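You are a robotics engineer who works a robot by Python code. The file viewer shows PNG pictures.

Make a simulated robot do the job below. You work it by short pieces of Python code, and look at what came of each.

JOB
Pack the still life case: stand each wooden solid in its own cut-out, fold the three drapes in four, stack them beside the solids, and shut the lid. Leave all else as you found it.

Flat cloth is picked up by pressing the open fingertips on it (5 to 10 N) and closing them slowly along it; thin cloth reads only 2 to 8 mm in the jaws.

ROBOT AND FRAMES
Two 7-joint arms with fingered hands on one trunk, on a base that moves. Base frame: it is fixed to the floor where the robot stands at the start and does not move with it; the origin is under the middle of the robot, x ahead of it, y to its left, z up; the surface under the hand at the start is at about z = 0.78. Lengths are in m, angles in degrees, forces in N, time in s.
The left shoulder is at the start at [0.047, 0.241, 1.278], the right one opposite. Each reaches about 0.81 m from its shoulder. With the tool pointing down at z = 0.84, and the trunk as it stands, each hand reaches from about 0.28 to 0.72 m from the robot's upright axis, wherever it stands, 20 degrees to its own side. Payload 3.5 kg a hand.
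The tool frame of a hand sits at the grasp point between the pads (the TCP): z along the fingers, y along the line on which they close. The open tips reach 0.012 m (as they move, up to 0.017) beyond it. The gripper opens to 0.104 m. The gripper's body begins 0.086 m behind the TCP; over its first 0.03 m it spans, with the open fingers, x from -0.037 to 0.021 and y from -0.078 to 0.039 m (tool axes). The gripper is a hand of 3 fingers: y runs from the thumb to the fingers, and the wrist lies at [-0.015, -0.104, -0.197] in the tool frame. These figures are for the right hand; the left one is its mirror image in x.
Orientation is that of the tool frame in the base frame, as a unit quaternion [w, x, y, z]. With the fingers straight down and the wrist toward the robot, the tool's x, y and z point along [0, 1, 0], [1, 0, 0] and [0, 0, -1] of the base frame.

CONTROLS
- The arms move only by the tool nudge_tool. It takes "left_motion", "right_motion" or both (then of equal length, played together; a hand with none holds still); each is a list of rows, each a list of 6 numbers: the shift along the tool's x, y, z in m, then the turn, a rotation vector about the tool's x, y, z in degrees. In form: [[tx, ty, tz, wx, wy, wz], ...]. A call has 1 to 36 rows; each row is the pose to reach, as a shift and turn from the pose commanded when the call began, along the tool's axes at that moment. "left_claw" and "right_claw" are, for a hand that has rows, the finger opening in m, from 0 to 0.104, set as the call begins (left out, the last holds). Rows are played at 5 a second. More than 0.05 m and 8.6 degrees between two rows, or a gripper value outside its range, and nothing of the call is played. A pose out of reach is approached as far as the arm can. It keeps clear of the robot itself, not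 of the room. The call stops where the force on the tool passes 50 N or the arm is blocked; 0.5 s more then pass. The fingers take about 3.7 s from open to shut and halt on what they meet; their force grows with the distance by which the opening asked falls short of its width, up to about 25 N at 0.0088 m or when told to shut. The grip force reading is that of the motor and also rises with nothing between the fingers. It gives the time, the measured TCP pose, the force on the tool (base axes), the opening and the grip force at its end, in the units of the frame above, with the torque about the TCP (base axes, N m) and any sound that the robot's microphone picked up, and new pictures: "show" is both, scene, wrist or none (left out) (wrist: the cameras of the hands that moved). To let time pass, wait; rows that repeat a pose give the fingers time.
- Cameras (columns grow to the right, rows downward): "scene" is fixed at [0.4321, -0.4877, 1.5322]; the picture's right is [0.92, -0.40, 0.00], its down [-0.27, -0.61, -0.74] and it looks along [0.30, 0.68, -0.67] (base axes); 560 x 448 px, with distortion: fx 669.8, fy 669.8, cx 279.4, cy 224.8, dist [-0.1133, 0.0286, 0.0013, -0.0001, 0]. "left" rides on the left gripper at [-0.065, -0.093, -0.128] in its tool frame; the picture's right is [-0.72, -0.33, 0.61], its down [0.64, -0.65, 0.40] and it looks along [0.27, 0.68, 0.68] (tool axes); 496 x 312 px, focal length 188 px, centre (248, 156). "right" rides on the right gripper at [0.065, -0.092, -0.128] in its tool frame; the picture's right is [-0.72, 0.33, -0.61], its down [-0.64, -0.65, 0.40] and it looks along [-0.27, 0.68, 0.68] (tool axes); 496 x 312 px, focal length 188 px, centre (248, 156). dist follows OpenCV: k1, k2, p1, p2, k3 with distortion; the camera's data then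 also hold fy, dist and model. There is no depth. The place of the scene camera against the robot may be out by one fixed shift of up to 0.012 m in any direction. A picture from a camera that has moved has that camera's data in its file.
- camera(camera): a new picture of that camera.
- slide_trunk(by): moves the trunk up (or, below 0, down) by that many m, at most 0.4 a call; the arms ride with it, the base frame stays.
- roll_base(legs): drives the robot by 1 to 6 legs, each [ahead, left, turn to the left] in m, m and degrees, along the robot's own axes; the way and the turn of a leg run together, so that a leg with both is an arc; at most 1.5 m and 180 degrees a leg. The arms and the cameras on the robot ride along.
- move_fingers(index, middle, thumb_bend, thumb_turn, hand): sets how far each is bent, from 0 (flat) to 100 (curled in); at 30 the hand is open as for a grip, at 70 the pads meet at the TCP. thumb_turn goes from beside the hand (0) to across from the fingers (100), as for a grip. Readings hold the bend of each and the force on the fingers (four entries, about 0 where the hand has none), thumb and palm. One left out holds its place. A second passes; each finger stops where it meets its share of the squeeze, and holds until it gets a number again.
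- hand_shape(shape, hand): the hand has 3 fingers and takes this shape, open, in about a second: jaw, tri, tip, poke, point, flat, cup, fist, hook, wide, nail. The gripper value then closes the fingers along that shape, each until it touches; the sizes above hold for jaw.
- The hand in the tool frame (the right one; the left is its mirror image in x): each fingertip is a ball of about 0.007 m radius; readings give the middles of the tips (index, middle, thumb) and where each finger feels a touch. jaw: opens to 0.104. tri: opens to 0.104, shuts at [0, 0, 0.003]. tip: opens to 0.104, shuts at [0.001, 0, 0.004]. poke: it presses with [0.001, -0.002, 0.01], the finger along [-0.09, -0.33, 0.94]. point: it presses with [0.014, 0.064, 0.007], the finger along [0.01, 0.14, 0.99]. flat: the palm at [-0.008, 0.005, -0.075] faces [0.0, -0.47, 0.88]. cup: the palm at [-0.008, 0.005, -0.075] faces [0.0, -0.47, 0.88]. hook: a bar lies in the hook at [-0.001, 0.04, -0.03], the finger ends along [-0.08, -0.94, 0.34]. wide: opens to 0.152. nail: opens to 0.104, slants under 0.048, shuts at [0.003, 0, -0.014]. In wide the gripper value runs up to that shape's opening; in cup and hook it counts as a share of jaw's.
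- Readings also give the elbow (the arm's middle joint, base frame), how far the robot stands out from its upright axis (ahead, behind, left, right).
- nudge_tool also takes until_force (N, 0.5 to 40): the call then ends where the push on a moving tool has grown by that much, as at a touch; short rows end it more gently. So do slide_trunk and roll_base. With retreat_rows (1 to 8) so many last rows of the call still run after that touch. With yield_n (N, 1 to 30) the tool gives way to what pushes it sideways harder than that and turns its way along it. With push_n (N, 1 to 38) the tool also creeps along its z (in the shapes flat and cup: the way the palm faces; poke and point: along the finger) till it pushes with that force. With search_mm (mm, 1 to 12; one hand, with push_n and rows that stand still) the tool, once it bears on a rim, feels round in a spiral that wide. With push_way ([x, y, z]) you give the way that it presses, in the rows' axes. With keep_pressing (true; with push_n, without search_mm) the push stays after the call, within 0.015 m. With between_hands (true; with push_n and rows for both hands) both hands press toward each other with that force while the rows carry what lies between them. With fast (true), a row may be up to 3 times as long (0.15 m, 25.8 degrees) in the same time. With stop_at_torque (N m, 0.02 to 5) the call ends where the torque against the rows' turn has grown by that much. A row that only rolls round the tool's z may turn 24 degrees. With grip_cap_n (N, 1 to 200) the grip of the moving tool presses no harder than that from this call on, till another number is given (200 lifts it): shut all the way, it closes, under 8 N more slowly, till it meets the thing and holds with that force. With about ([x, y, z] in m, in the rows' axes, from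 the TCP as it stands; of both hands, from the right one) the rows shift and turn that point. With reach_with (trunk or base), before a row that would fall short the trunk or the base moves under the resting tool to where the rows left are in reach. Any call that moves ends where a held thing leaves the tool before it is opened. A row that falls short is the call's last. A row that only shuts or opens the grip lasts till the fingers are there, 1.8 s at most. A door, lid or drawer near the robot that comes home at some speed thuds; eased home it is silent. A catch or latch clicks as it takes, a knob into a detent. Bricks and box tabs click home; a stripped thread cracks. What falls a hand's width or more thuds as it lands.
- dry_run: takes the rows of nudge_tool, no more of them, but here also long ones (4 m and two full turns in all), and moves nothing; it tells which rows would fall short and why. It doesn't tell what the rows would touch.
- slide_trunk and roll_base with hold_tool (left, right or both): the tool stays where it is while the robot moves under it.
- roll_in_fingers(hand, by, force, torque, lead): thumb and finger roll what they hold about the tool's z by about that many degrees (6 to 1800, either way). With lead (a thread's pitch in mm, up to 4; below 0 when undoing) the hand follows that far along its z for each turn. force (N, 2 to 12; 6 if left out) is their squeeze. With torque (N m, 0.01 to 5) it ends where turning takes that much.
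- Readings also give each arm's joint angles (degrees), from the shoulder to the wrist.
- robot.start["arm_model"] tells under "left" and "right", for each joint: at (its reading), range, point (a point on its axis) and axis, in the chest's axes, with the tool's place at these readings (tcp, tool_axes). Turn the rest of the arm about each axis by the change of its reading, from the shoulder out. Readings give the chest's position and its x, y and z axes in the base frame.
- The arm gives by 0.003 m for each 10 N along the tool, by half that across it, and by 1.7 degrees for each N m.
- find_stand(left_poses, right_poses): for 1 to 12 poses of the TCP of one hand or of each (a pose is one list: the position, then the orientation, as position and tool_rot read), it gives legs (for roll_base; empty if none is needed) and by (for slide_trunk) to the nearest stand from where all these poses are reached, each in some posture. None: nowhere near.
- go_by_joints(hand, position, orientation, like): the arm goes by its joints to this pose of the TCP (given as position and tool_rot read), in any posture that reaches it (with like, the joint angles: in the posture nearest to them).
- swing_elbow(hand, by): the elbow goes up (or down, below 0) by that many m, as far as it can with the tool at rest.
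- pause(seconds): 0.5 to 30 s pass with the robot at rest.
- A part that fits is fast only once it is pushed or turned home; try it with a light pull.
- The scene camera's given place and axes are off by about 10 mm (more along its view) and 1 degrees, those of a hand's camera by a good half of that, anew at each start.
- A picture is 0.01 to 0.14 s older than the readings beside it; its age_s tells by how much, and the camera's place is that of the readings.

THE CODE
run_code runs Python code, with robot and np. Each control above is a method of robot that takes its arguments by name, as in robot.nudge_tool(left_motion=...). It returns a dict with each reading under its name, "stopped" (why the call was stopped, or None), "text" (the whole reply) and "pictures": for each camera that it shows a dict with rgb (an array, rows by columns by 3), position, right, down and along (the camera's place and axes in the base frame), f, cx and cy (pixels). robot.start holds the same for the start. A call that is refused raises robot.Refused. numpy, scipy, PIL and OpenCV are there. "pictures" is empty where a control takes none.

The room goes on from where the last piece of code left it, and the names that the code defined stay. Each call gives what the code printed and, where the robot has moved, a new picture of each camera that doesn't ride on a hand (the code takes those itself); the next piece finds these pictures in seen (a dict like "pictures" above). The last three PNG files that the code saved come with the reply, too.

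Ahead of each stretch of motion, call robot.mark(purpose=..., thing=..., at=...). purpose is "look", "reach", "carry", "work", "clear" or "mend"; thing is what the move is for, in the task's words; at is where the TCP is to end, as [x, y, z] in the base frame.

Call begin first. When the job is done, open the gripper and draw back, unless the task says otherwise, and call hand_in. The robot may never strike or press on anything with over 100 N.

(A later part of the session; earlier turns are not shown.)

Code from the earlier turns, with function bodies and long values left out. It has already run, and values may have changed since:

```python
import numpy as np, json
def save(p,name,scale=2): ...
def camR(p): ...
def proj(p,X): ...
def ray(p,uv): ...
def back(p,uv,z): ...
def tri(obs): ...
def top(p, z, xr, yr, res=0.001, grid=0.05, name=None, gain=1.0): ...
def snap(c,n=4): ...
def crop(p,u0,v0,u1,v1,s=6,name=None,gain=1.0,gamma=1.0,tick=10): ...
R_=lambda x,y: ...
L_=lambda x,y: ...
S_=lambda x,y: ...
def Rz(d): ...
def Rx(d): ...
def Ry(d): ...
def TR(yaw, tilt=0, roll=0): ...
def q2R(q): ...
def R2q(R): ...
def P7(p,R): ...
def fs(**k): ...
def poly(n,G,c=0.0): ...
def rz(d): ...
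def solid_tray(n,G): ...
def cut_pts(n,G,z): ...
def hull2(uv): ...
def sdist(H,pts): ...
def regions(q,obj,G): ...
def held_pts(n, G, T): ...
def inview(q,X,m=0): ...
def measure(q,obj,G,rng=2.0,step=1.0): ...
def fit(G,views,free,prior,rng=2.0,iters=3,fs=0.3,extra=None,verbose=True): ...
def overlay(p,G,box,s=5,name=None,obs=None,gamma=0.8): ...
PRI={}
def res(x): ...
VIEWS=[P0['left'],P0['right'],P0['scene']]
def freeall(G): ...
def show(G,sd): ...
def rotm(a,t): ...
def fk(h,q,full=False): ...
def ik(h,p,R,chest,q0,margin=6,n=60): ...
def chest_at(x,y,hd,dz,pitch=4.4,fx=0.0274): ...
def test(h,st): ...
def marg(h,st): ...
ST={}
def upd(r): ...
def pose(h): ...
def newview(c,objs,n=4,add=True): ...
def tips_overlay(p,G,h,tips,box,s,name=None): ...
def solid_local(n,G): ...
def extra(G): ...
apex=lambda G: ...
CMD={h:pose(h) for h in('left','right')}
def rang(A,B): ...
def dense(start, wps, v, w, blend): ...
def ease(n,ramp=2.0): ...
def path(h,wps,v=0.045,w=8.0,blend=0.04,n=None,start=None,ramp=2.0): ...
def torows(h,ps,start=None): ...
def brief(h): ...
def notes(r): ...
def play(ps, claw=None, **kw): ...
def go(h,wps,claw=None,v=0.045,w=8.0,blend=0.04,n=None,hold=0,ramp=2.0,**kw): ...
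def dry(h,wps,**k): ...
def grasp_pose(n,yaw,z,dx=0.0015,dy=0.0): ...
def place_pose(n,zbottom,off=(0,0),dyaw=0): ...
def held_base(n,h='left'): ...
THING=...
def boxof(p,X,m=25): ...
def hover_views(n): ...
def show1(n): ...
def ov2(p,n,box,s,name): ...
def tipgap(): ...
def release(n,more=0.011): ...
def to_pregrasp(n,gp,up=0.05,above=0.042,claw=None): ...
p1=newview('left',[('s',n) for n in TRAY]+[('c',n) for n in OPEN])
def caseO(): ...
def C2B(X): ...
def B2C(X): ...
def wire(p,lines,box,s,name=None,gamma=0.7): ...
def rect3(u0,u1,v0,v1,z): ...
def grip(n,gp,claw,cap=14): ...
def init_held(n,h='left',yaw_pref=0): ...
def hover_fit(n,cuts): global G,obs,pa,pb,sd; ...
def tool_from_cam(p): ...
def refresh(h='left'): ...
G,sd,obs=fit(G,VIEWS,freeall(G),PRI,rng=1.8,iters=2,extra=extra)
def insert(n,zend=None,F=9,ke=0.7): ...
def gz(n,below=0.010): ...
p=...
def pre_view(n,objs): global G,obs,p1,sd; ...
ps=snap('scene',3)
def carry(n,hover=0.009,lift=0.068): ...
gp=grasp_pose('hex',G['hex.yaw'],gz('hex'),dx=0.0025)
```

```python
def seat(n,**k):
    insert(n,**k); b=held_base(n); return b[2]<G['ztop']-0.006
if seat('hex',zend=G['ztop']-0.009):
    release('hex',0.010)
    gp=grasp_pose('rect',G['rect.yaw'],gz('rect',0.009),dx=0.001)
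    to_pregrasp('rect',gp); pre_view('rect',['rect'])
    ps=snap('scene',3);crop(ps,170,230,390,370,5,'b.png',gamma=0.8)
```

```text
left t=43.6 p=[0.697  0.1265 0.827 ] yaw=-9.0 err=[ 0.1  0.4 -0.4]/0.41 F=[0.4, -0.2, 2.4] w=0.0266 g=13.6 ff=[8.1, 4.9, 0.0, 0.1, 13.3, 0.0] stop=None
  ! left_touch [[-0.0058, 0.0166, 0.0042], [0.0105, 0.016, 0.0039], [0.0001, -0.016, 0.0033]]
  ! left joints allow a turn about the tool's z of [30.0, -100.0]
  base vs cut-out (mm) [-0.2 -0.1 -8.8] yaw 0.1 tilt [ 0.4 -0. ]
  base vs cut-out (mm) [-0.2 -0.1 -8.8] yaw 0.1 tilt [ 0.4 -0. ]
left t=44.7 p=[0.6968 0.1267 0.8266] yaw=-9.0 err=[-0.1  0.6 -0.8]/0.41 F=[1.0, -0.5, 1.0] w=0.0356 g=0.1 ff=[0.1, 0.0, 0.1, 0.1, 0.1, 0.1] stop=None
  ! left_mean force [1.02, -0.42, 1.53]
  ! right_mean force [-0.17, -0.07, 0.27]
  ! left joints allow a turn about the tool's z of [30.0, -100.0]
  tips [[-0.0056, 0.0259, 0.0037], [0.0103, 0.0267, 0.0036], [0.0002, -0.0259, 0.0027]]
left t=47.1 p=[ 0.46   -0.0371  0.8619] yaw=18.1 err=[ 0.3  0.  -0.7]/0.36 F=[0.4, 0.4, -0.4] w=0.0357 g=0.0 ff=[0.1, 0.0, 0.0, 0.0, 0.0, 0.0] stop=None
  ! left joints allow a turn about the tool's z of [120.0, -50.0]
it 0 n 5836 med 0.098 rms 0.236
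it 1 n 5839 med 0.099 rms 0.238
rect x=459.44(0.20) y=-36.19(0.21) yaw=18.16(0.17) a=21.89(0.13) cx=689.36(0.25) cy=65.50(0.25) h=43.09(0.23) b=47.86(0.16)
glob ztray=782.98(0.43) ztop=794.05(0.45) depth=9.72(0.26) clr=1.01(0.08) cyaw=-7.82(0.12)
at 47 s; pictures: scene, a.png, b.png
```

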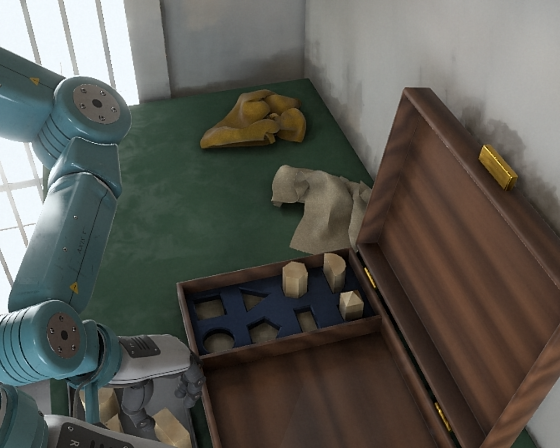

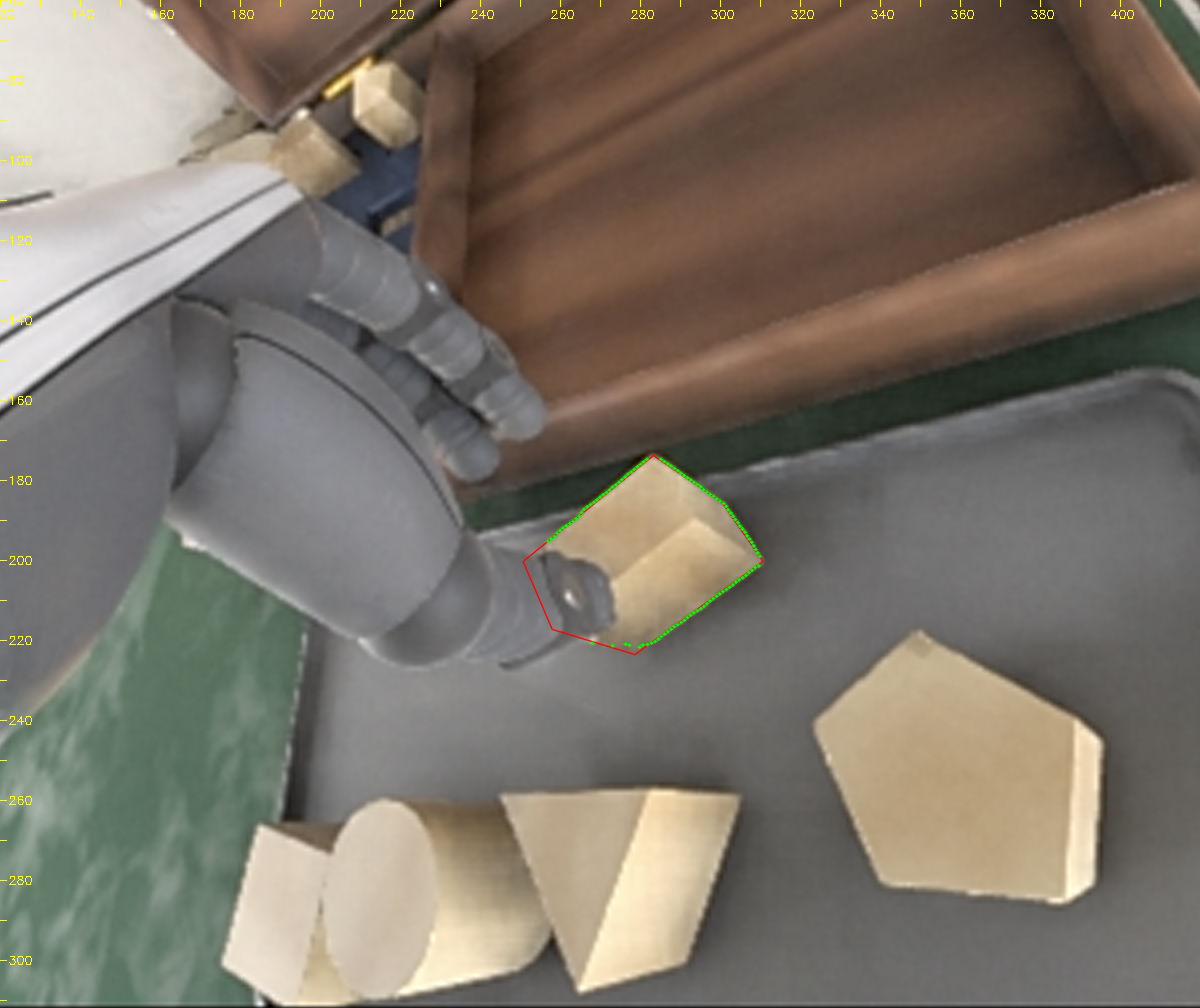

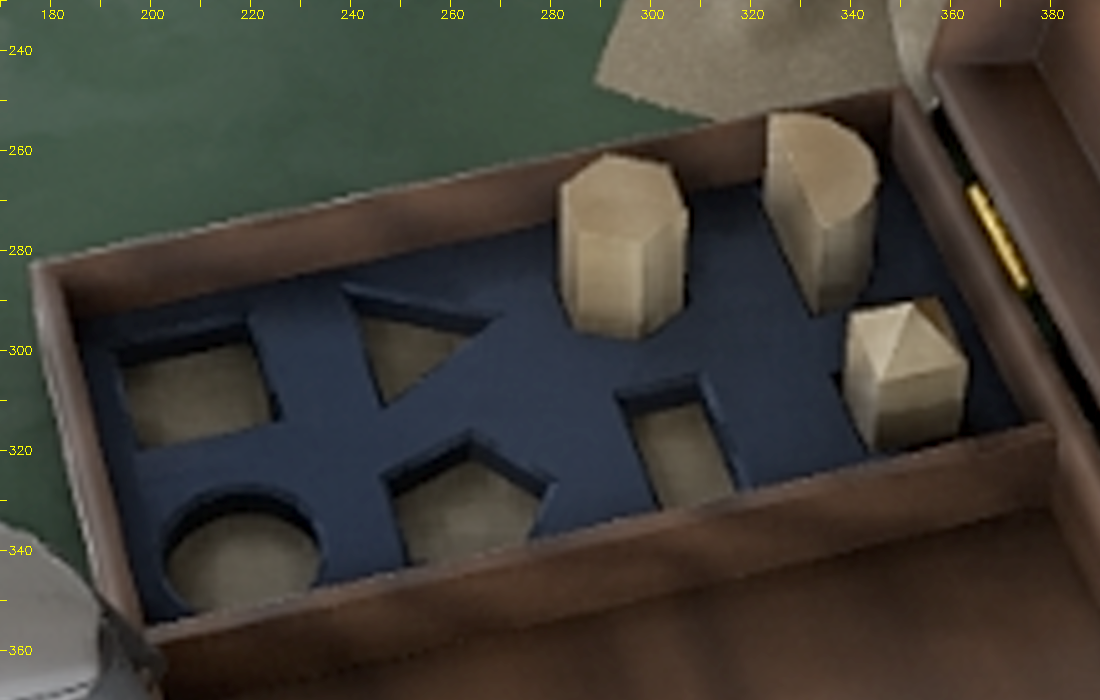

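```python
gp=grasp_pose('rect',G['rect.yaw'],gz('rect',0.009),dx=0.001)
if grip('rect',gp,None):
    init_held('rect')
    if carry('rect'): print(ST['left_fingertips']); hover_fit('rect',['pent','cyl','tri'])
```

```text
left t=48.4 p=[ 0.4602 -0.0366  0.8203] yaw=18.0 err=[ 0.7  0.6 -0.3]/0.39 F=[1.1, 0.0, 0.7] w=0.0357 g=0.0 ff=[0.1, 0.0, 0.0, 0.1, 0.0, 0.0] stop=None
  ! left joints allow a turn about the tool's z of [130.0, -60.0]
left t=49.9 p=[ 0.4601 -0.0365  0.8202] yaw=18.0 err=[ 0.6  0.7 -0.4]/0.29 F=[0.9, -0.1, 0.7] w=0.0178 g=14.1 ff=[8.4, 5.0, 0.0, 0.0, 13.4, 0.1] stop=None
  ! left_mean force [1.05, -0.17, 0.75]
  ! left_touch [[-0.0071, 0.0108, 0.0033], [0.011, 0.0104, 0.0035], [-0.0001, -0.0105, 0.0028]]
  ! right_mean force [-0.31, -0.25, 0.28]
  ! left joints allow a turn about the tool's z of [130.0, -60.0]
  tips [[-0.0061, 0.0143, 0.0049], [0.0113, 0.0153, 0.0045], [0.0001, -0.0173, 0.0035]]
12 rows: every row is in reach
left fingertips at the last pose, as now bent (base frame): [[0.704, 0.057, 0.835], [0.706, 0.074, 0.836], [0.673, 0.068, 0.837]]
left t=52.8 p=[0.6903 0.0652 0.8392] yaw=-7.9 err=[ 0.5  0.1 -1.1]/0.18 F=[1.1, -0.5, -0.6] w=0.0178 g=13.4 ff=[8.4, 5.1, 0.0, 0.0, 13.7, 0.0] stop=None
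  ! left_touch [[-0.0069, 0.0116, 0.004], [0.0112, 0.0098, 0.0039], [0.0001, -0.012, 0.0034]]
  ! left joints allow a turn about the tool's z of [40.0, -80.0]
[[-0.0069, 0.0149, 0.0028], [0.0113, 0.0153, 0.0045], [0.0001, -0.0173, 0.0035]]
it 0 n 6180 med 0.101 rms 0.23
it 1 n 6168 med 0.098 rms 0.23
rect x=459.43(0.19) y=-36.19(0.21) yaw=18.16(0.17) a=21.85(0.13) cx=689.36(0.25) cy=65.48(0.24) h=43.13(0.21) b=47.84(0.15) ht0=-0.08(0.32) ht1=0.27(0.30) ht2=-36.89(0.42) hr0=-1.19(0.46) hr1=0.83(0.35) hr2=1.30(0.37)
glob ztray=782.90(0.40) ztop=793.92(0.42) depth=9.62(0.25) clr=1.01(0.08) cyaw=-7.81(0.12)
  base vs cut-out (mm) [0.8 0.4 8.2] yaw 1.2 tilt [1.1 0.9]
at 53 s; pictures: scene, a.png, b.png
```

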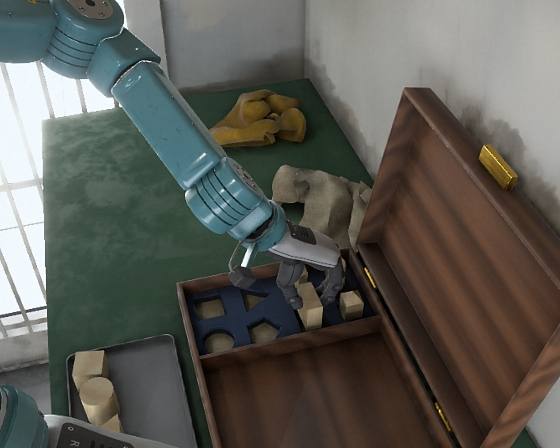

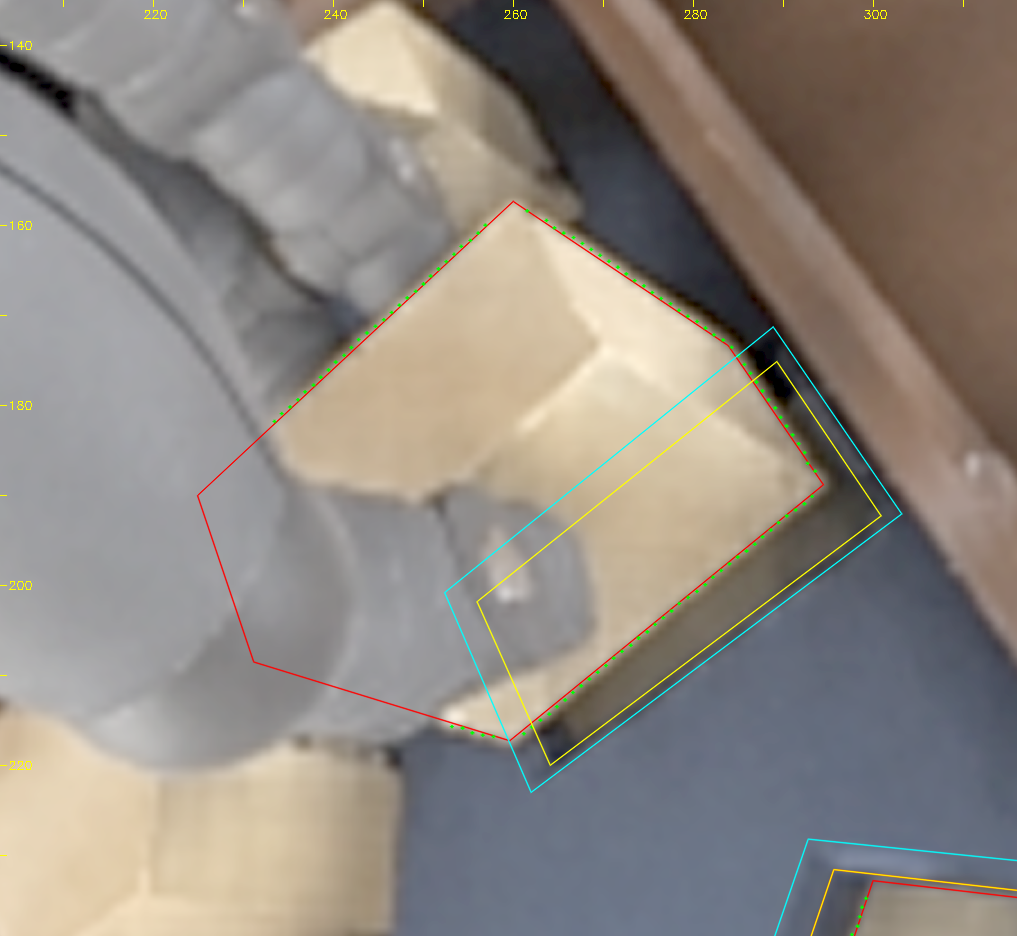

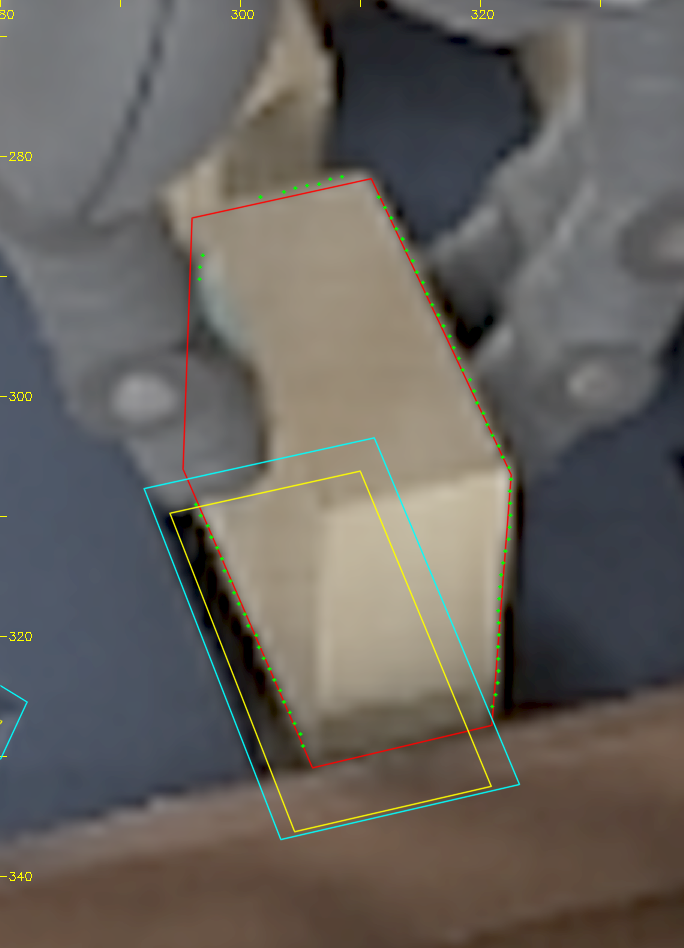

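```python
if seat('rect',zend=G['ztop']-0.009):
    release('rect',0.010)
    gp=grasp_pose('tri',G['tri.yaw'],gz('tri',0.010),dx=0.0025,dy=-0.002)
    to_pregrasp('tri',gp); pre_view('tri',['tri','pent'])
    ps=snap('scene',3);crop(ps,170,230,390,370,5,'b.png',gamma=0.8)
```

```text
left t=54.5 p=[0.6889 0.0648 0.8219] yaw=-9.2 err=[ 0.5  0.6 -0.8]/0.12 F=[0.6, -0.1, 0.5] w=0.0178 g=14.3 ff=[8.4, 5.3, 0.0, 0.1, 13.7, 0.0] stop=None
  ! left_touch [[-0.0065, 0.0116, 0.0044], [0.01, 0.0104, 0.0046], [0.0, -0.0122, 0.0027]]
  ! left joints allow a turn about the tool's z of [40.0, -80.0]
  base vs cut-out (mm) [ 0.2  0.6 -8.9] yaw -0.0 tilt [ 0.  -0.1]
  base vs cut-out (mm) [ 0.2  0.6 -8.9] yaw -0.0 tilt [ 0.  -0.1]
left t=55.8 p=[0.689  0.065  0.8221] yaw=-9.2 err=[ 0.6  0.8 -0.6]/0.12 F=[1.0, -0.2, 0.7] w=0.0260 g=0.0 ff=[0.1, 0.1, 0.0, 0.0, 0.1, 0.0] stop=None
  ! left_mean force [0.72, -0.24, 0.79]
  ! right_mean force [-0.03, 0.21, 0.23]
  ! left joints allow a turn about the tool's z of [40.0, -80.0]
  tips [[-0.0057, 0.0201, 0.0041], [0.0116, 0.0211, 0.0039], [-0.0004, -0.0209, 0.0029]]
left t=58.4 p=[ 0.3903 -0.0199  0.8653] yaw=-66.5 err=[ 0.5  0.5 -0.4]/0.29 F=[0.4, -0.6, 0.6] w=0.0265 g=0.1 ff=[0.0, 0.0, 0.0, 0.0, 0.0, 0.0] stop=None
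  ! left joints allow a turn about the tool's z of [50.0, -70.0]
it 0 n 6375 med 0.101 rms 0.237
it 1 n 6373 med 0.102 rms 0.238
tri x=391.29(0.19) y=-17.55(0.20) yaw=-66.82(0.17) a=23.77(0.11) cx=634.51(0.23) cy=137.58(0.25) h=47.02(0.30)
glob ztray=782.91(0.39) ztop=793.99(0.43) depth=9.62(0.25) clr=1.04(0.08) cyaw=-7.82(0.12)
at 58 s; pictures: scene, a.png, b.png
```

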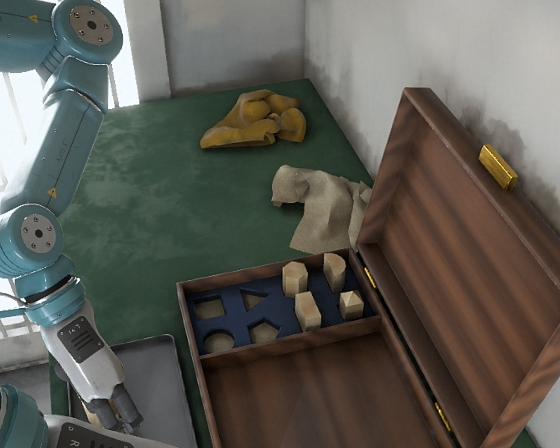

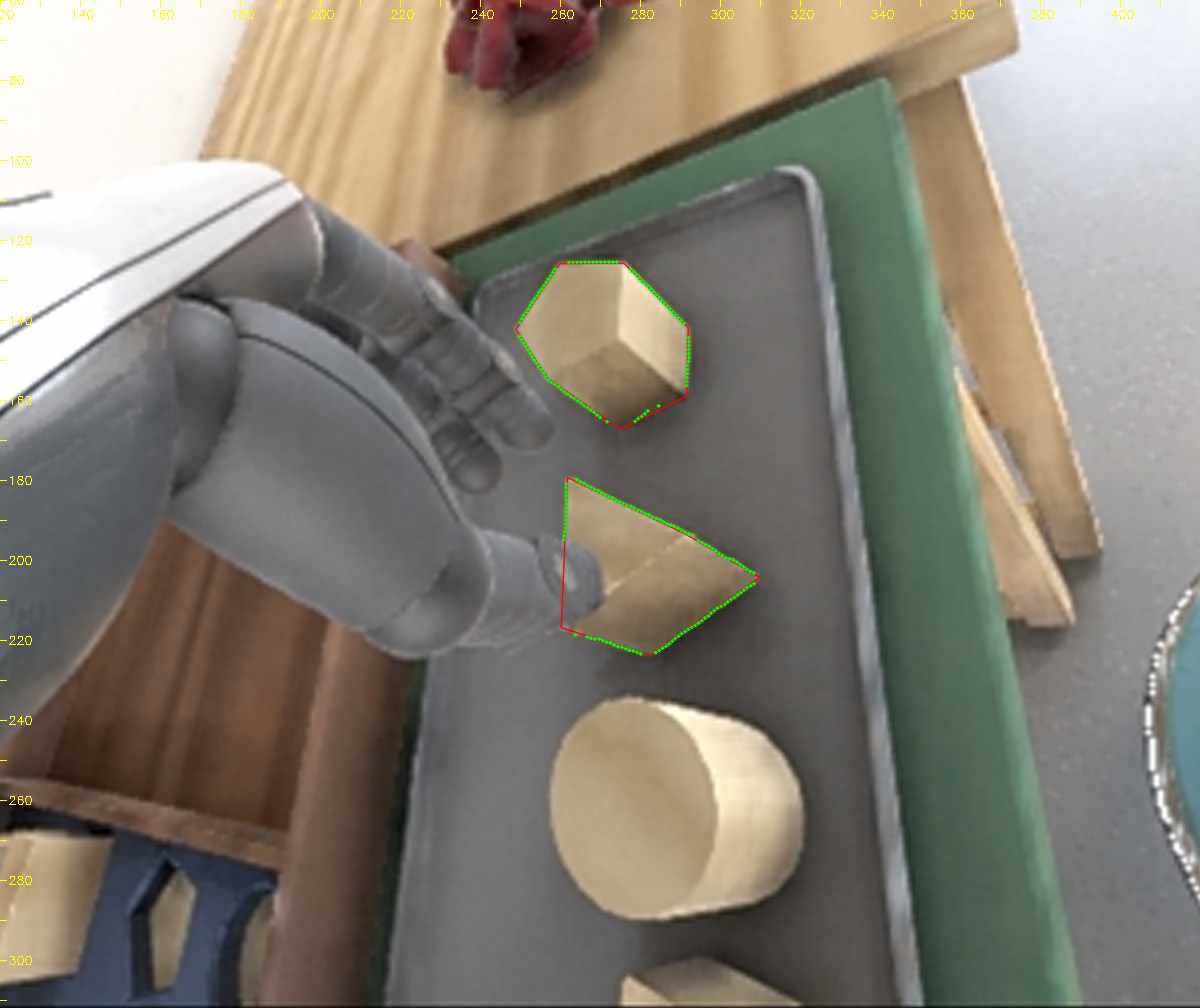

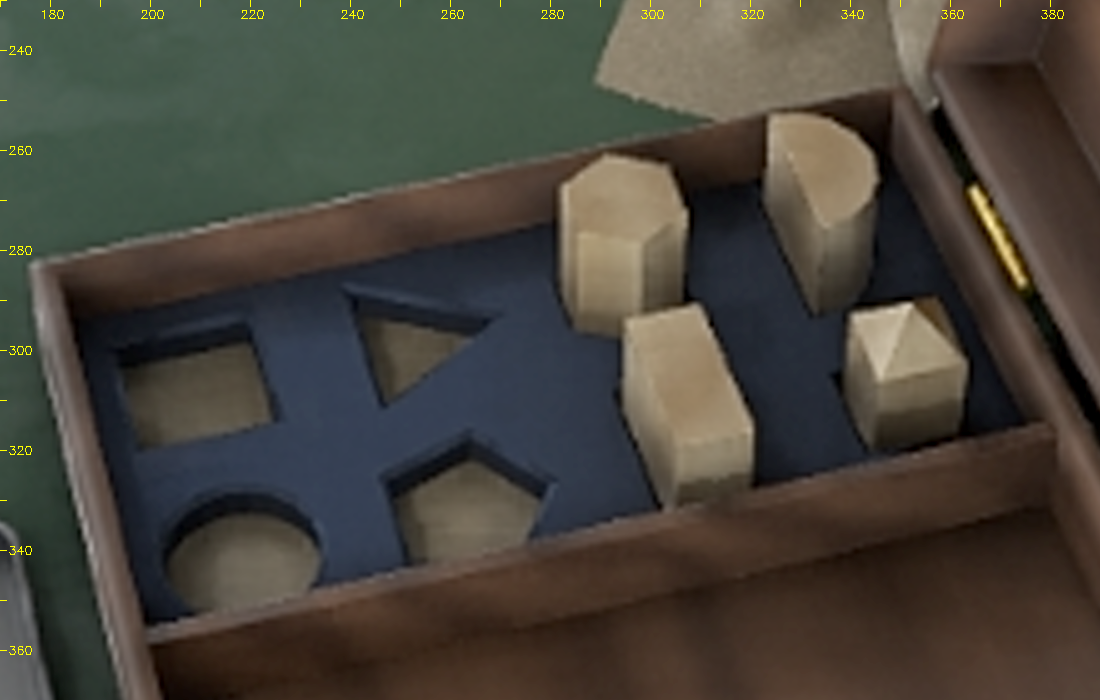

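```python
gp=grasp_pose('tri',G['tri.yaw'],gz('tri',0.010),dx=0.0025,dy=-0.0025)
if grip('tri',gp,0.041,cap=12):
    init_held('tri')
    if carry('tri'): print(ST['left_fingertips']); hover_fit('tri',['pent','cyl','cube'])
```

```text
left t=60.0 p=[ 0.3897 -0.0208  0.8232] yaw=-66.9 err=[ 0.2  0.5 -0.2]/0.16 F=[1.2, -0.1, 0.3] w=0.0390 g=0.1 ff=[0.0, 0.0, 0.0, 0.0, 0.0, 0.0] stop=None
  ! left joints allow a turn about the tool's z of [50.0, -80.0]
left t=61.7 p=[ 0.3899 -0.0205  0.8231] yaw=-66.9 err=[ 0.4  0.8 -0.3]/0.20 F=[1.3, 0.0, 0.5] w=0.0190 g=7.9 ff=[5.4, 5.9, 0.1, 0.0, 9.0, 0.0] stop=None
  ! left_mean force [1.22, -0.15, 0.64]
  ! left_touch [[-0.0014, 0.0129, 0.0045], [0.0076, 0.0108, 0.0041], [-0.0005, -0.0157, 0.0029]]
  ! right_mean force [-0.21, 0.03, 0.02]
  ! left joints allow a turn about the tool's z of [50.0, -80.0]
  tips [[-0.007, 0.0148, 0.0038], [0.0121, 0.0137, 0.0047], [-0.0014, -0.0217, 0.0036]]
at 62 s; pictures: scene
```

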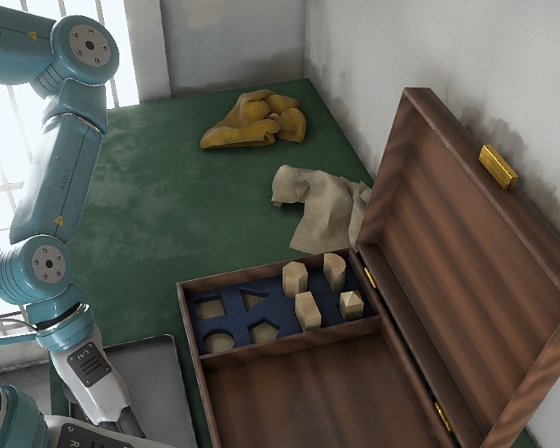

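```python
init_held('tri')
if carry('tri'): print(ST['left_fingertips']); hover_fit('tri',['pent','cyl','cube'])
```

```text
13 rows: every row is in reach
left fingertips at the last pose, as now bent (base frame): [[0.65, 0.127, 0.839], [0.651, 0.146, 0.838], [0.615, 0.137, 0.84]]
left t=64.8 p=[0.6363 0.1359 0.842 ] yaw=-8.0 err=[ 0.   0.9 -1.2]/0.19 F=[0.6, -0.5, 0.1] w=0.0176 g=8.2 ff=[7.0, 8.6, 0.0, 0.0, 8.0, 0.1] stop=None
  ! left_touch [[-0.0023, 0.0129, 0.0042], [0.007, 0.0107, 0.0052], [0.0004, -0.0162, 0.0026]]
  ! left joints allow a turn about the tool's z of [50.0, -150.0]
[[-0.0055, 0.0148, 0.0034], [0.0108, 0.013, 0.005], [0.0009, -0.0211, 0.0035]]
it 0 n 6827 med 0.1 rms 0.227
it 1 n 6829 med 0.1 rms 0.228
tri x=391.30(0.19) y=-17.55(0.20) yaw=-66.82(0.17) a=23.77(0.11) cx=634.52(0.23) cy=137.57(0.24) h=47.16(0.27) ht0=-3.28(0.31) ht1=1.19(0.39) ht2=-40.12(0.44) hr0=-0.66(0.40) hr1=0.21(0.51) hr2=2.27(0.31)
glob ztray=782.83(0.37) ztop=793.90(0.39) depth=9.58(0.24) clr=1.03(0.07) cyaw=-7.82(0.11)
  base vs cut-out (mm) [-1.3  0.3  7.9] yaw 2.1 tilt [0.3 0.5]
at 65 s; pictures: scene, a.png, b.png
```

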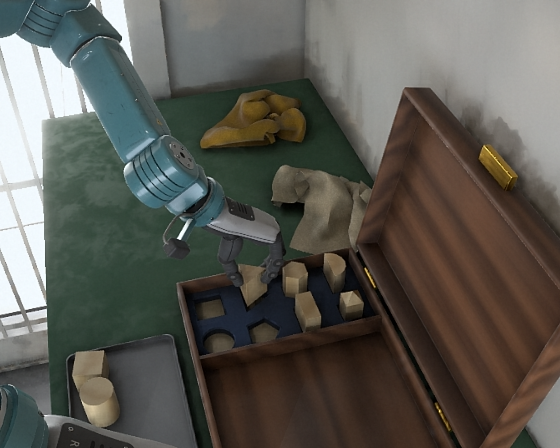

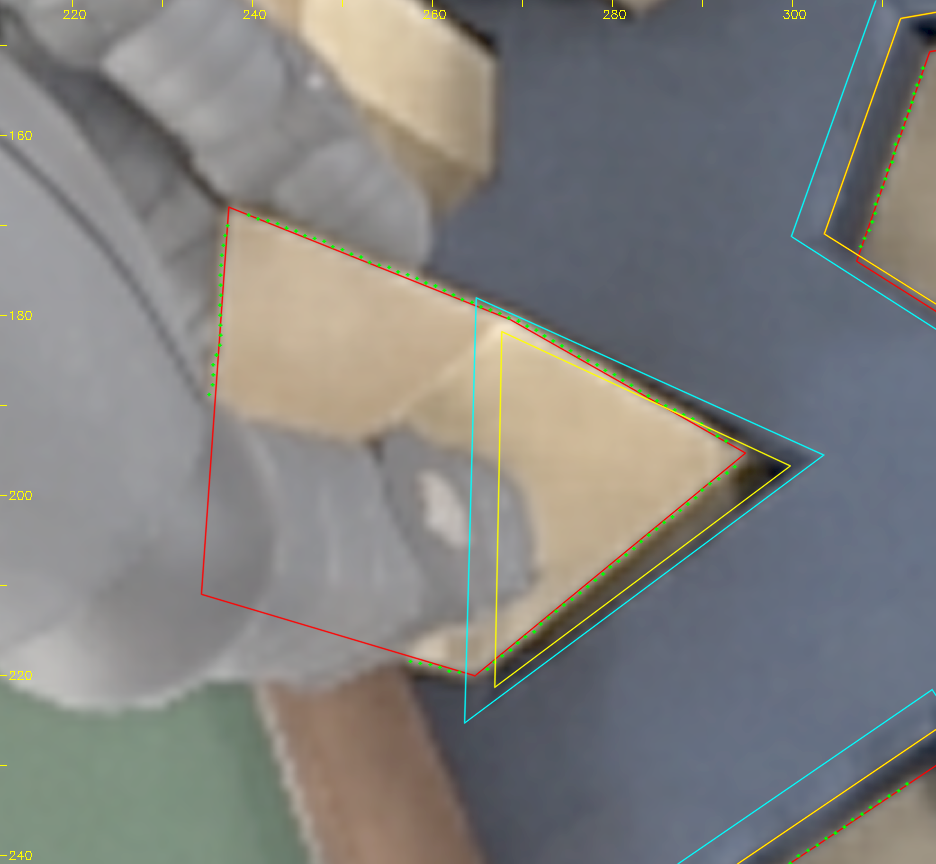

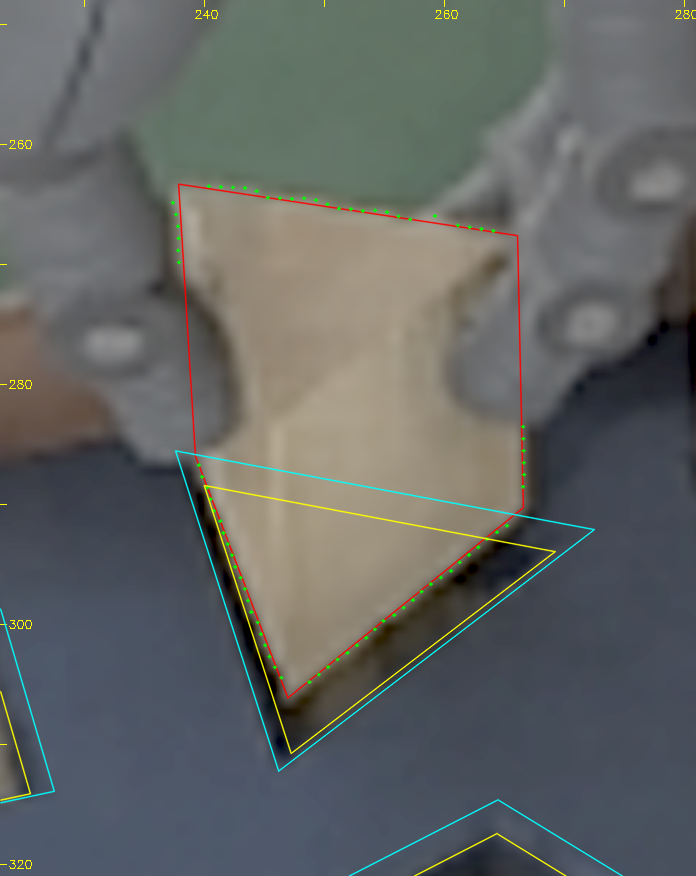

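```python
def grip(n,gp,claw,cap=14):
    e=pose('left')[0]-CMD['left'][0]
    go('left',[(gp[0]-e*[1,1,0],gp[1])],claw=claw,v=0.014)
    r=go('left',[CMD['left']],claw=0.0,n=1,grip_cap_n=cap); print('  tips',ST['left_fingertips'])
    return ST['left_grasp_force']>5 and ST['left_width']>0.01
if seat('tri',zend=G['ztop']-0.009):
    release('tri',0.014)
    gp=grasp_pose('pent',G['pent.yaw'],gz('pent',0.009),dx=0.002,dy=0)
    to_pregrasp('pent',gp); pre_view('pent',['pent'])
    ps=snap('scene',3);crop(ps,170,230,390,370,5,'b.png',gamma=0.8)
```

```text
left t=66.4 p=[0.6375 0.1349 0.8252] yaw=-9.8 err=[ 0.2  0.4 -0.7]/0.33 F=[0.9, -0.2, -0.2] w=0.0175 g=7.8 ff=[6.8, 8.6, 0.0, 0.0, 8.1, 0.0] stop=None
  ! left_touch [[-0.002, 0.0129, 0.0047], [0.0075, 0.0116, 0.0052], [0.0005, -0.0162, 0.0034]]
  ! left joints allow a turn about the tool's z of [50.0, -140.0]
  base vs cut-out (mm) [ 0.1 -0.4 -9. ] yaw 0.3 tilt [0.1 0.1]
  base vs cut-out (mm) [ 0.1 -0.4 -9. ] yaw 0.3 tilt [0.1 0.1]
left t=67.8 p=[0.6374 0.1348 0.8254] yaw=-9.8 err=[ 0.1  0.3 -0.5]/0.33 F=[0.9, -0.3, -0.1] w=0.0335 g=0.0 ff=[0.0, 0.1, 0.0, 0.0, 0.1, 0.0] stop=None
  ! left_mean force [0.86, -0.17, 0.05]
  ! right_mean force [-0.06, 0.05, 0.07]
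  ! left joints allow a turn about the tool's z of [50.0, -140.0]
  tips [[-0.0062, 0.024, 0.0034], [0.0109, 0.0253, 0.0045], [-0.0007, -0.0262, 0.0028]]
left t=70.4 p=[ 0.3963 -0.0978  0.8638] yaw=-9.7 err=[ 0.2  0.6 -0.4]/0.50 F=[1.2, -0.3, 0.4] w=0.0330 g=0.0 ff=[0.1, 0.0, 0.1, 0.0, 0.1, 0.0] stop=None
  ! left joints allow a turn about the tool's z of [110.0, -70.0]
it 0 n 6934 med 0.099 rms 0.234
it 1 n 6933 med 0.097 rms 0.234
pent x=396.43(0.21) y=-96.40(0.22) yaw=-10.00(0.35) a=22.82(0.08) cx=625.91(0.21) cy=74.19(0.21) h=44.91(0.24)
glob ztray=782.84(0.37) ztop=793.93(0.40) depth=9.58(0.24) clr=1.04(0.07) cyaw=-7.82(0.11)
at 70 s; pictures: scene, a.png, b.png
```

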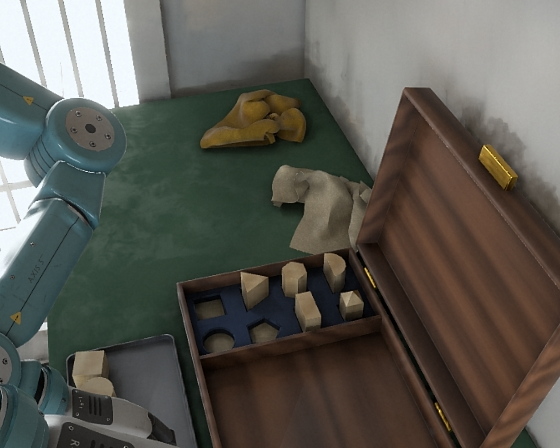

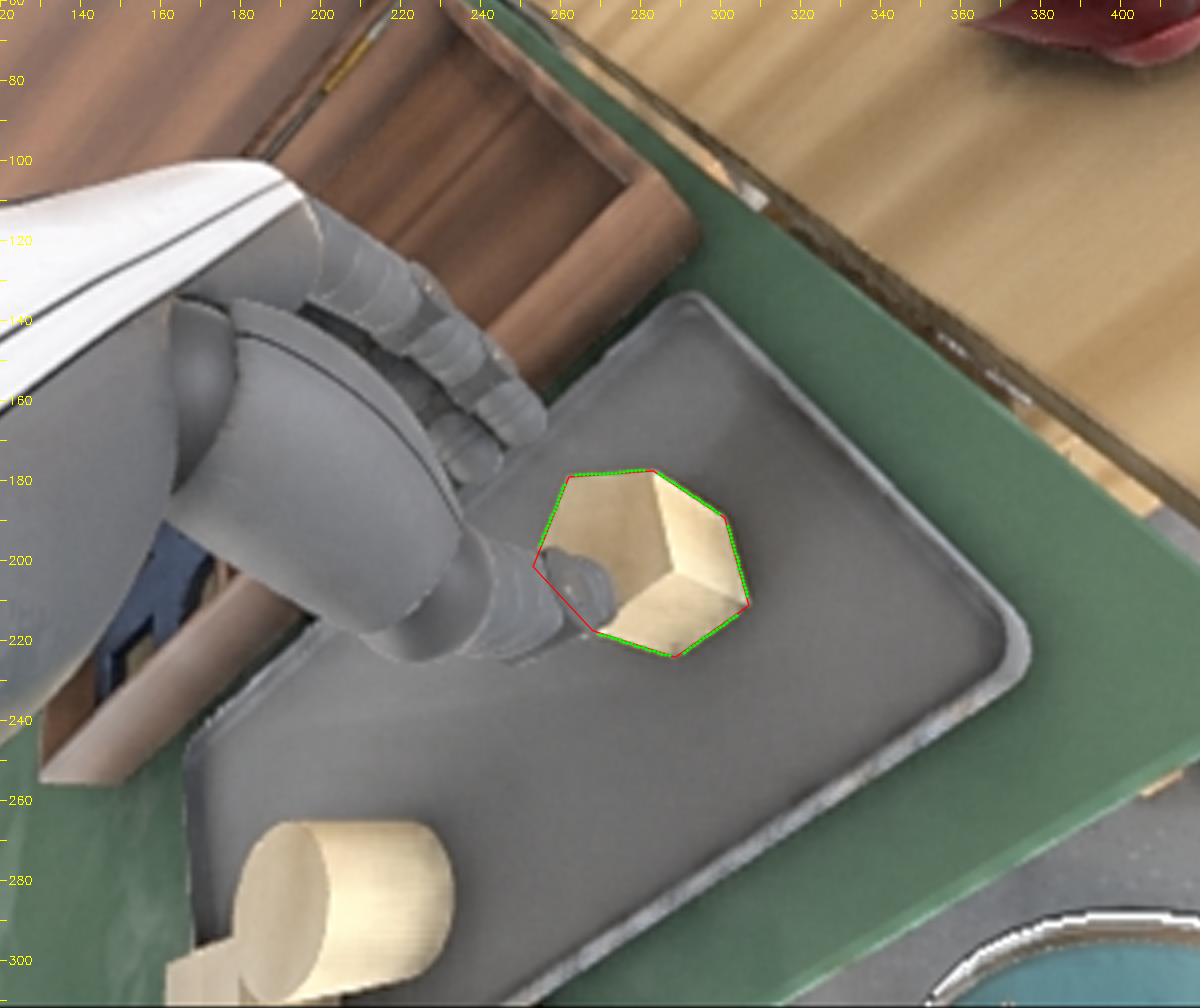

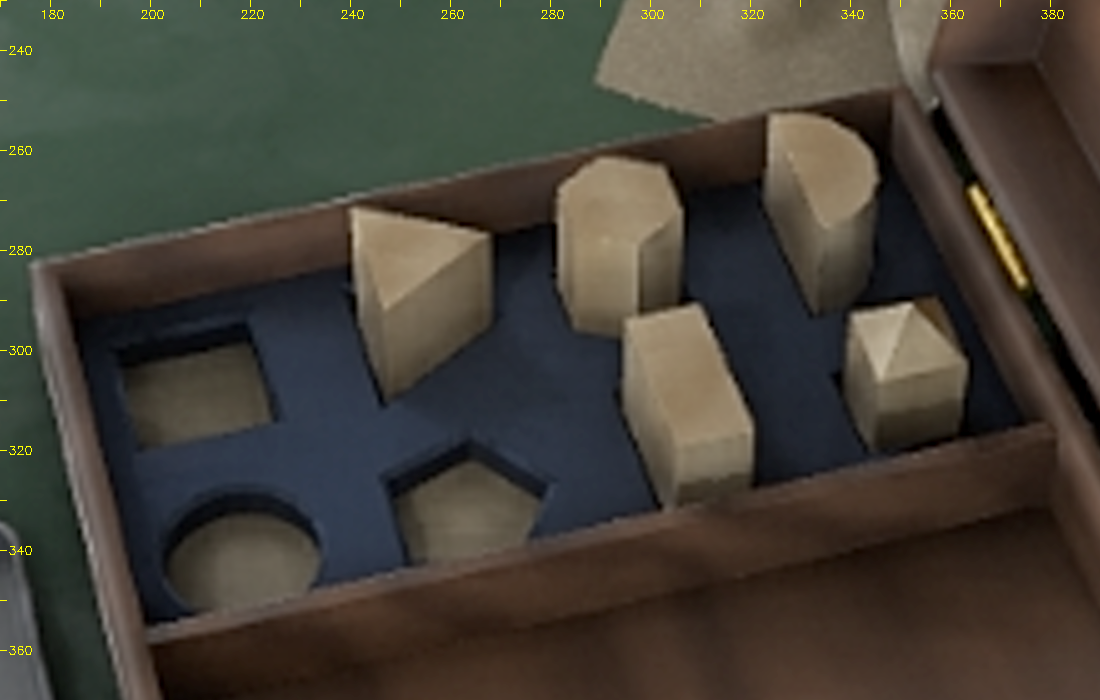

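```python
gp=grasp_pose('pent',G['pent.yaw'],gz('pent',0.009),dx=0.002,dy=0)
if grip('pent',gp,0.047):
    init_held('pent')
    if carry('pent'): print(ST['left_fingertips']); hover_fit('pent',['cyl','cube'])
```

```text
left t=71.7 p=[ 0.3957 -0.0986  0.822 ] yaw=-9.8 err=[-0.2  0.4 -0.3]/0.45 F=[0.3, 0.5, 0.4] w=0.0435 g=0.2 ff=[0.0, 0.0, 0.0, 0.1, 0.0, 0.0] stop=None
  ! left joints allow a turn about the tool's z of [110.0, -80.0]
left t=73.0 p=[ 0.396  -0.0982  0.822 ] yaw=-9.8 err=[ 0.1  0.8 -0.3]/0.45 F=[0.5, 0.6, 0.5] w=0.0328 g=10.9 ff=[5.7, 3.0, 0.0, 0.0, 9.0, 0.0] stop=None
  ! left_mean force [0.51, 0.62, 0.51]
  ! left_touch [[-0.004, 0.0192, 0.0036], [0.0078, 0.0195, 0.0035], [-0.0007, -0.0176, 0.003]]
  ! right_mean force [-0.08, 0.06, 0.3]
  ! left joints allow a turn about the tool's z of [110.0, -80.0]
  tips [[-0.0056, 0.0227, 0.0039], [0.0107, 0.0241, 0.004], [-0.0005, -0.0232, 0.0038]]
13 rows: every row is in reach
left fingertips at the last pose, as now bent (base frame): [[0.648, 0.064, 0.837], [0.651, 0.081, 0.837], [0.603, 0.076, 0.839]]
left t=76.1 p=[0.6255 0.0732 0.8409] yaw=-7.7 err=[ 0.2  0.8 -1.2]/0.26 F=[1.5, -0.6, -0.3] w=0.0326 g=13.9 ff=[8.6, 5.3, 0.0, 0.1, 12.3, 0.1] stop=None
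  ! left_touch [[-0.0034, 0.0189, 0.0041], [0.0084, 0.0193, 0.0041], [-0.0003, -0.018, 0.0032]]
  ! left joints allow a turn about the tool's z of [50.0, -120.0]
[[-0.0056, 0.0227, 0.0039], [0.0107, 0.0241, 0.004], [-0.0005, -0.0232, 0.0038]]
it 0 n 7300 med 0.099 rms 0.229
it 1 n 7299 med 0.098 rms 0.226
pent x=396.43(0.21) y=-96.42(0.21) yaw=-10.01(0.35) a=22.83(0.08) cx=625.91(0.21) cy=74.16(0.21) h=45.01(0.22) ht0=1.24(0.31) ht1=2.42(0.31) ht2=-38.59(0.41) hr0=-0.95(0.48) hr1=0.62(0.61) hr2=2.37(0.62)
glob ztray=782.68(0.35) ztop=793.85(0.37) depth=9.64(0.22) clr=1.03(0.07) cyaw=-7.83(0.11)
  base vs cut-out (mm) [1.1 1.7 8.3] yaw 2.5 tilt [0.8 0.6]
at 76 s; pictures: scene, a.png, b.png
```

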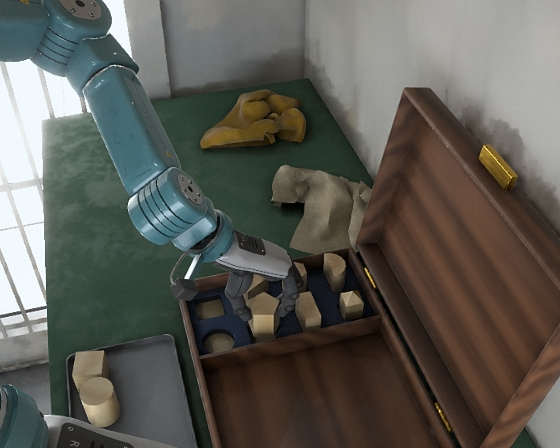

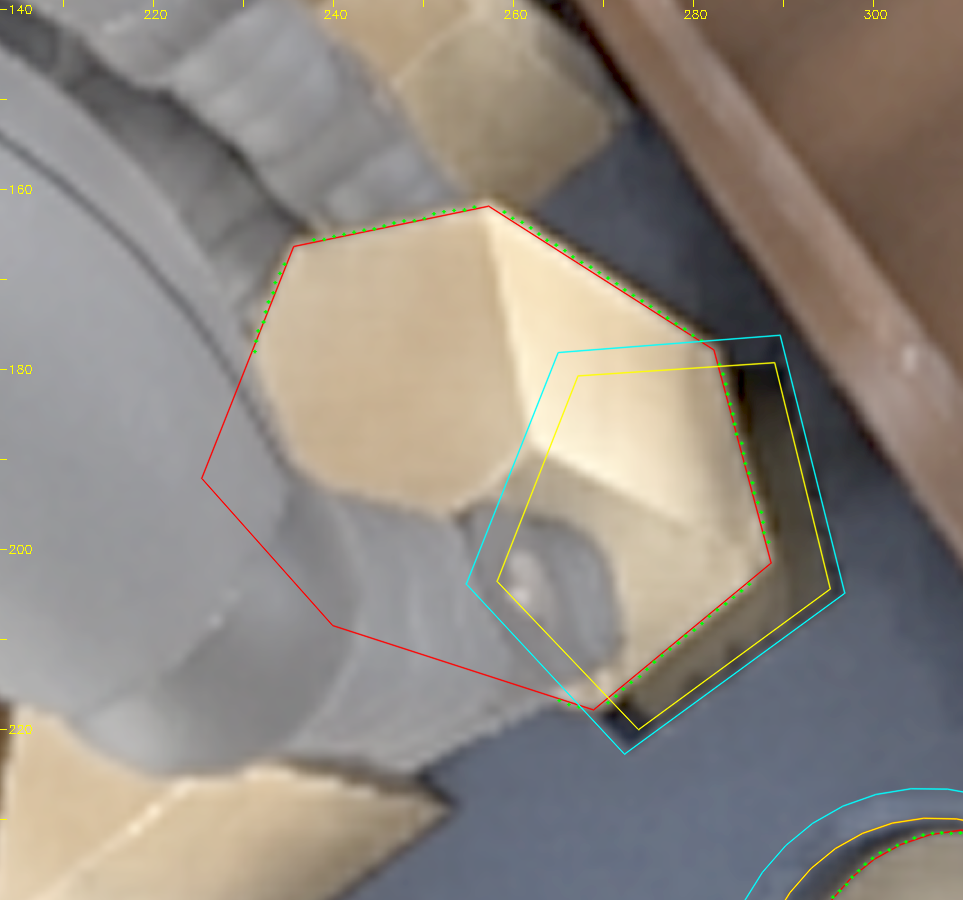

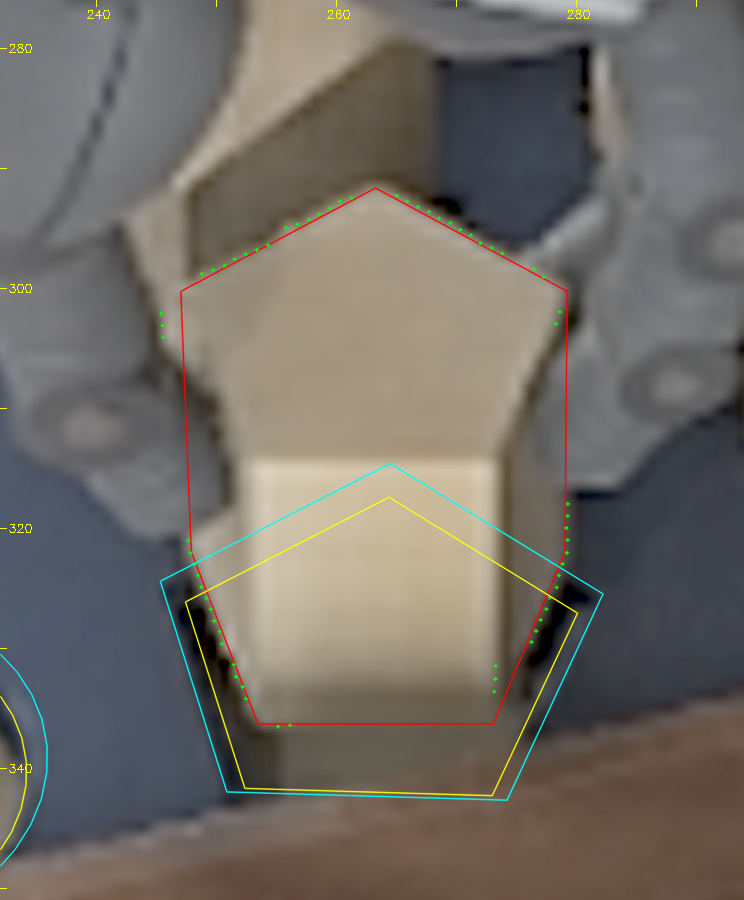

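```python
if seat('pent',zend=G['ztop']-0.009):
    release('pent',0.011)
    gp=grasp_pose('cube',G['cube.yaw'],gz('cube',0.0055),dx=0.001,dy=0); p,R=CMD['left']
    r=dry('left',[(np.r_[p[:2],0.883],R,0.022),(np.r_[gp[0][:2],0.883],gp[1],0.02),gp])
    if r['text'].startswith('every'):
        to_pregrasp('cube',gp); pre_view('cube',['cube','cyl']); print(ST['left_joint angles'])
        ps=snap('scene',3);crop(ps,170,230,390,370,5,'b.png',gamma=0.8)
```

```text
left t=77.8 p=[0.6239 0.0711 0.8234] yaw=-10.0 err=[ 0.3  0.4 -0.9]/0.24 F=[1.2, -0.6, 0.2] w=0.0326 g=14.3 ff=[8.8, 5.3, 0.1, 0.0, 12.3, 0.1] stop=None
  ! left_touch [[-0.0029, 0.0195, 0.0041], [0.0085, 0.0202, 0.0035], [0.0003, -0.0168, 0.0031]]
  ! left joints allow a turn about the tool's z of [60.0, -120.0]
  base vs cut-out (mm) [ 0.1  0.  -9. ] yaw 0.2 tilt [-0. -0.]
  base vs cut-out (mm) [ 0.1  0.  -9. ] yaw 0.2 tilt [-0. -0.]
left t=79.0 p=[0.624  0.0713 0.8237] yaw=-10.0 err=[ 0.4  0.6 -0.6]/0.25 F=[0.9, -0.2, 0.3] w=0.0422 g=0.0 ff=[0.1, 0.0, 0.0, 0.0, 0.0, 0.0] stop=None
  ! left_mean force [1.15, -0.36, 0.26]
  ! right_mean force [-0.31, 0.22, 0.33]
  ! left joints allow a turn about the tool's z of [60.0, -120.0]
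  tips [[-0.0053, 0.0282, 0.0045], [0.0122, 0.0294, 0.0042], [0.0001, -0.0296, 0.0025]]
10 rows: every row is in reach
left fingertips at the last pose, as now bent (base frame): [[0.413, 0.082, 0.814], [0.42, 0.099, 0.814], [0.361, 0.106, 0.815]]
left t=81.2 p=[0.3884 0.0969 0.859 ] yaw=-19.0 err=[ 0.1  0.3 -0.5]/0.12 F=[0.3, -0.3, 0.5] w=0.0423 g=0.0 ff=[0.0, 0.1, 0.0, 0.0, 0.1, 0.0] stop=None
  ! left joints allow a turn about the tool's z of [90.0, -30.0]
it 0 n 7480 med 0.1 rms 0.251
it 1 n 7481 med 0.1 rms 0.249
cube x=388.66(0.19) y=97.56(0.19) yaw=-19.00(0.27) a=37.83(0.13) cx=570.93(0.21) cy=146.33(0.22) h=36.94(0.22)
glob ztray=782.67(0.34) ztop=793.86(0.37) depth=9.64(0.22) clr=1.04(0.07) cyaw=-7.83(0.11)
[50.3, 47.3, -109.2, 138.4, -4.2, -94.4, 107.9]
at 81 s; pictures: scene, a.png, b.png
```

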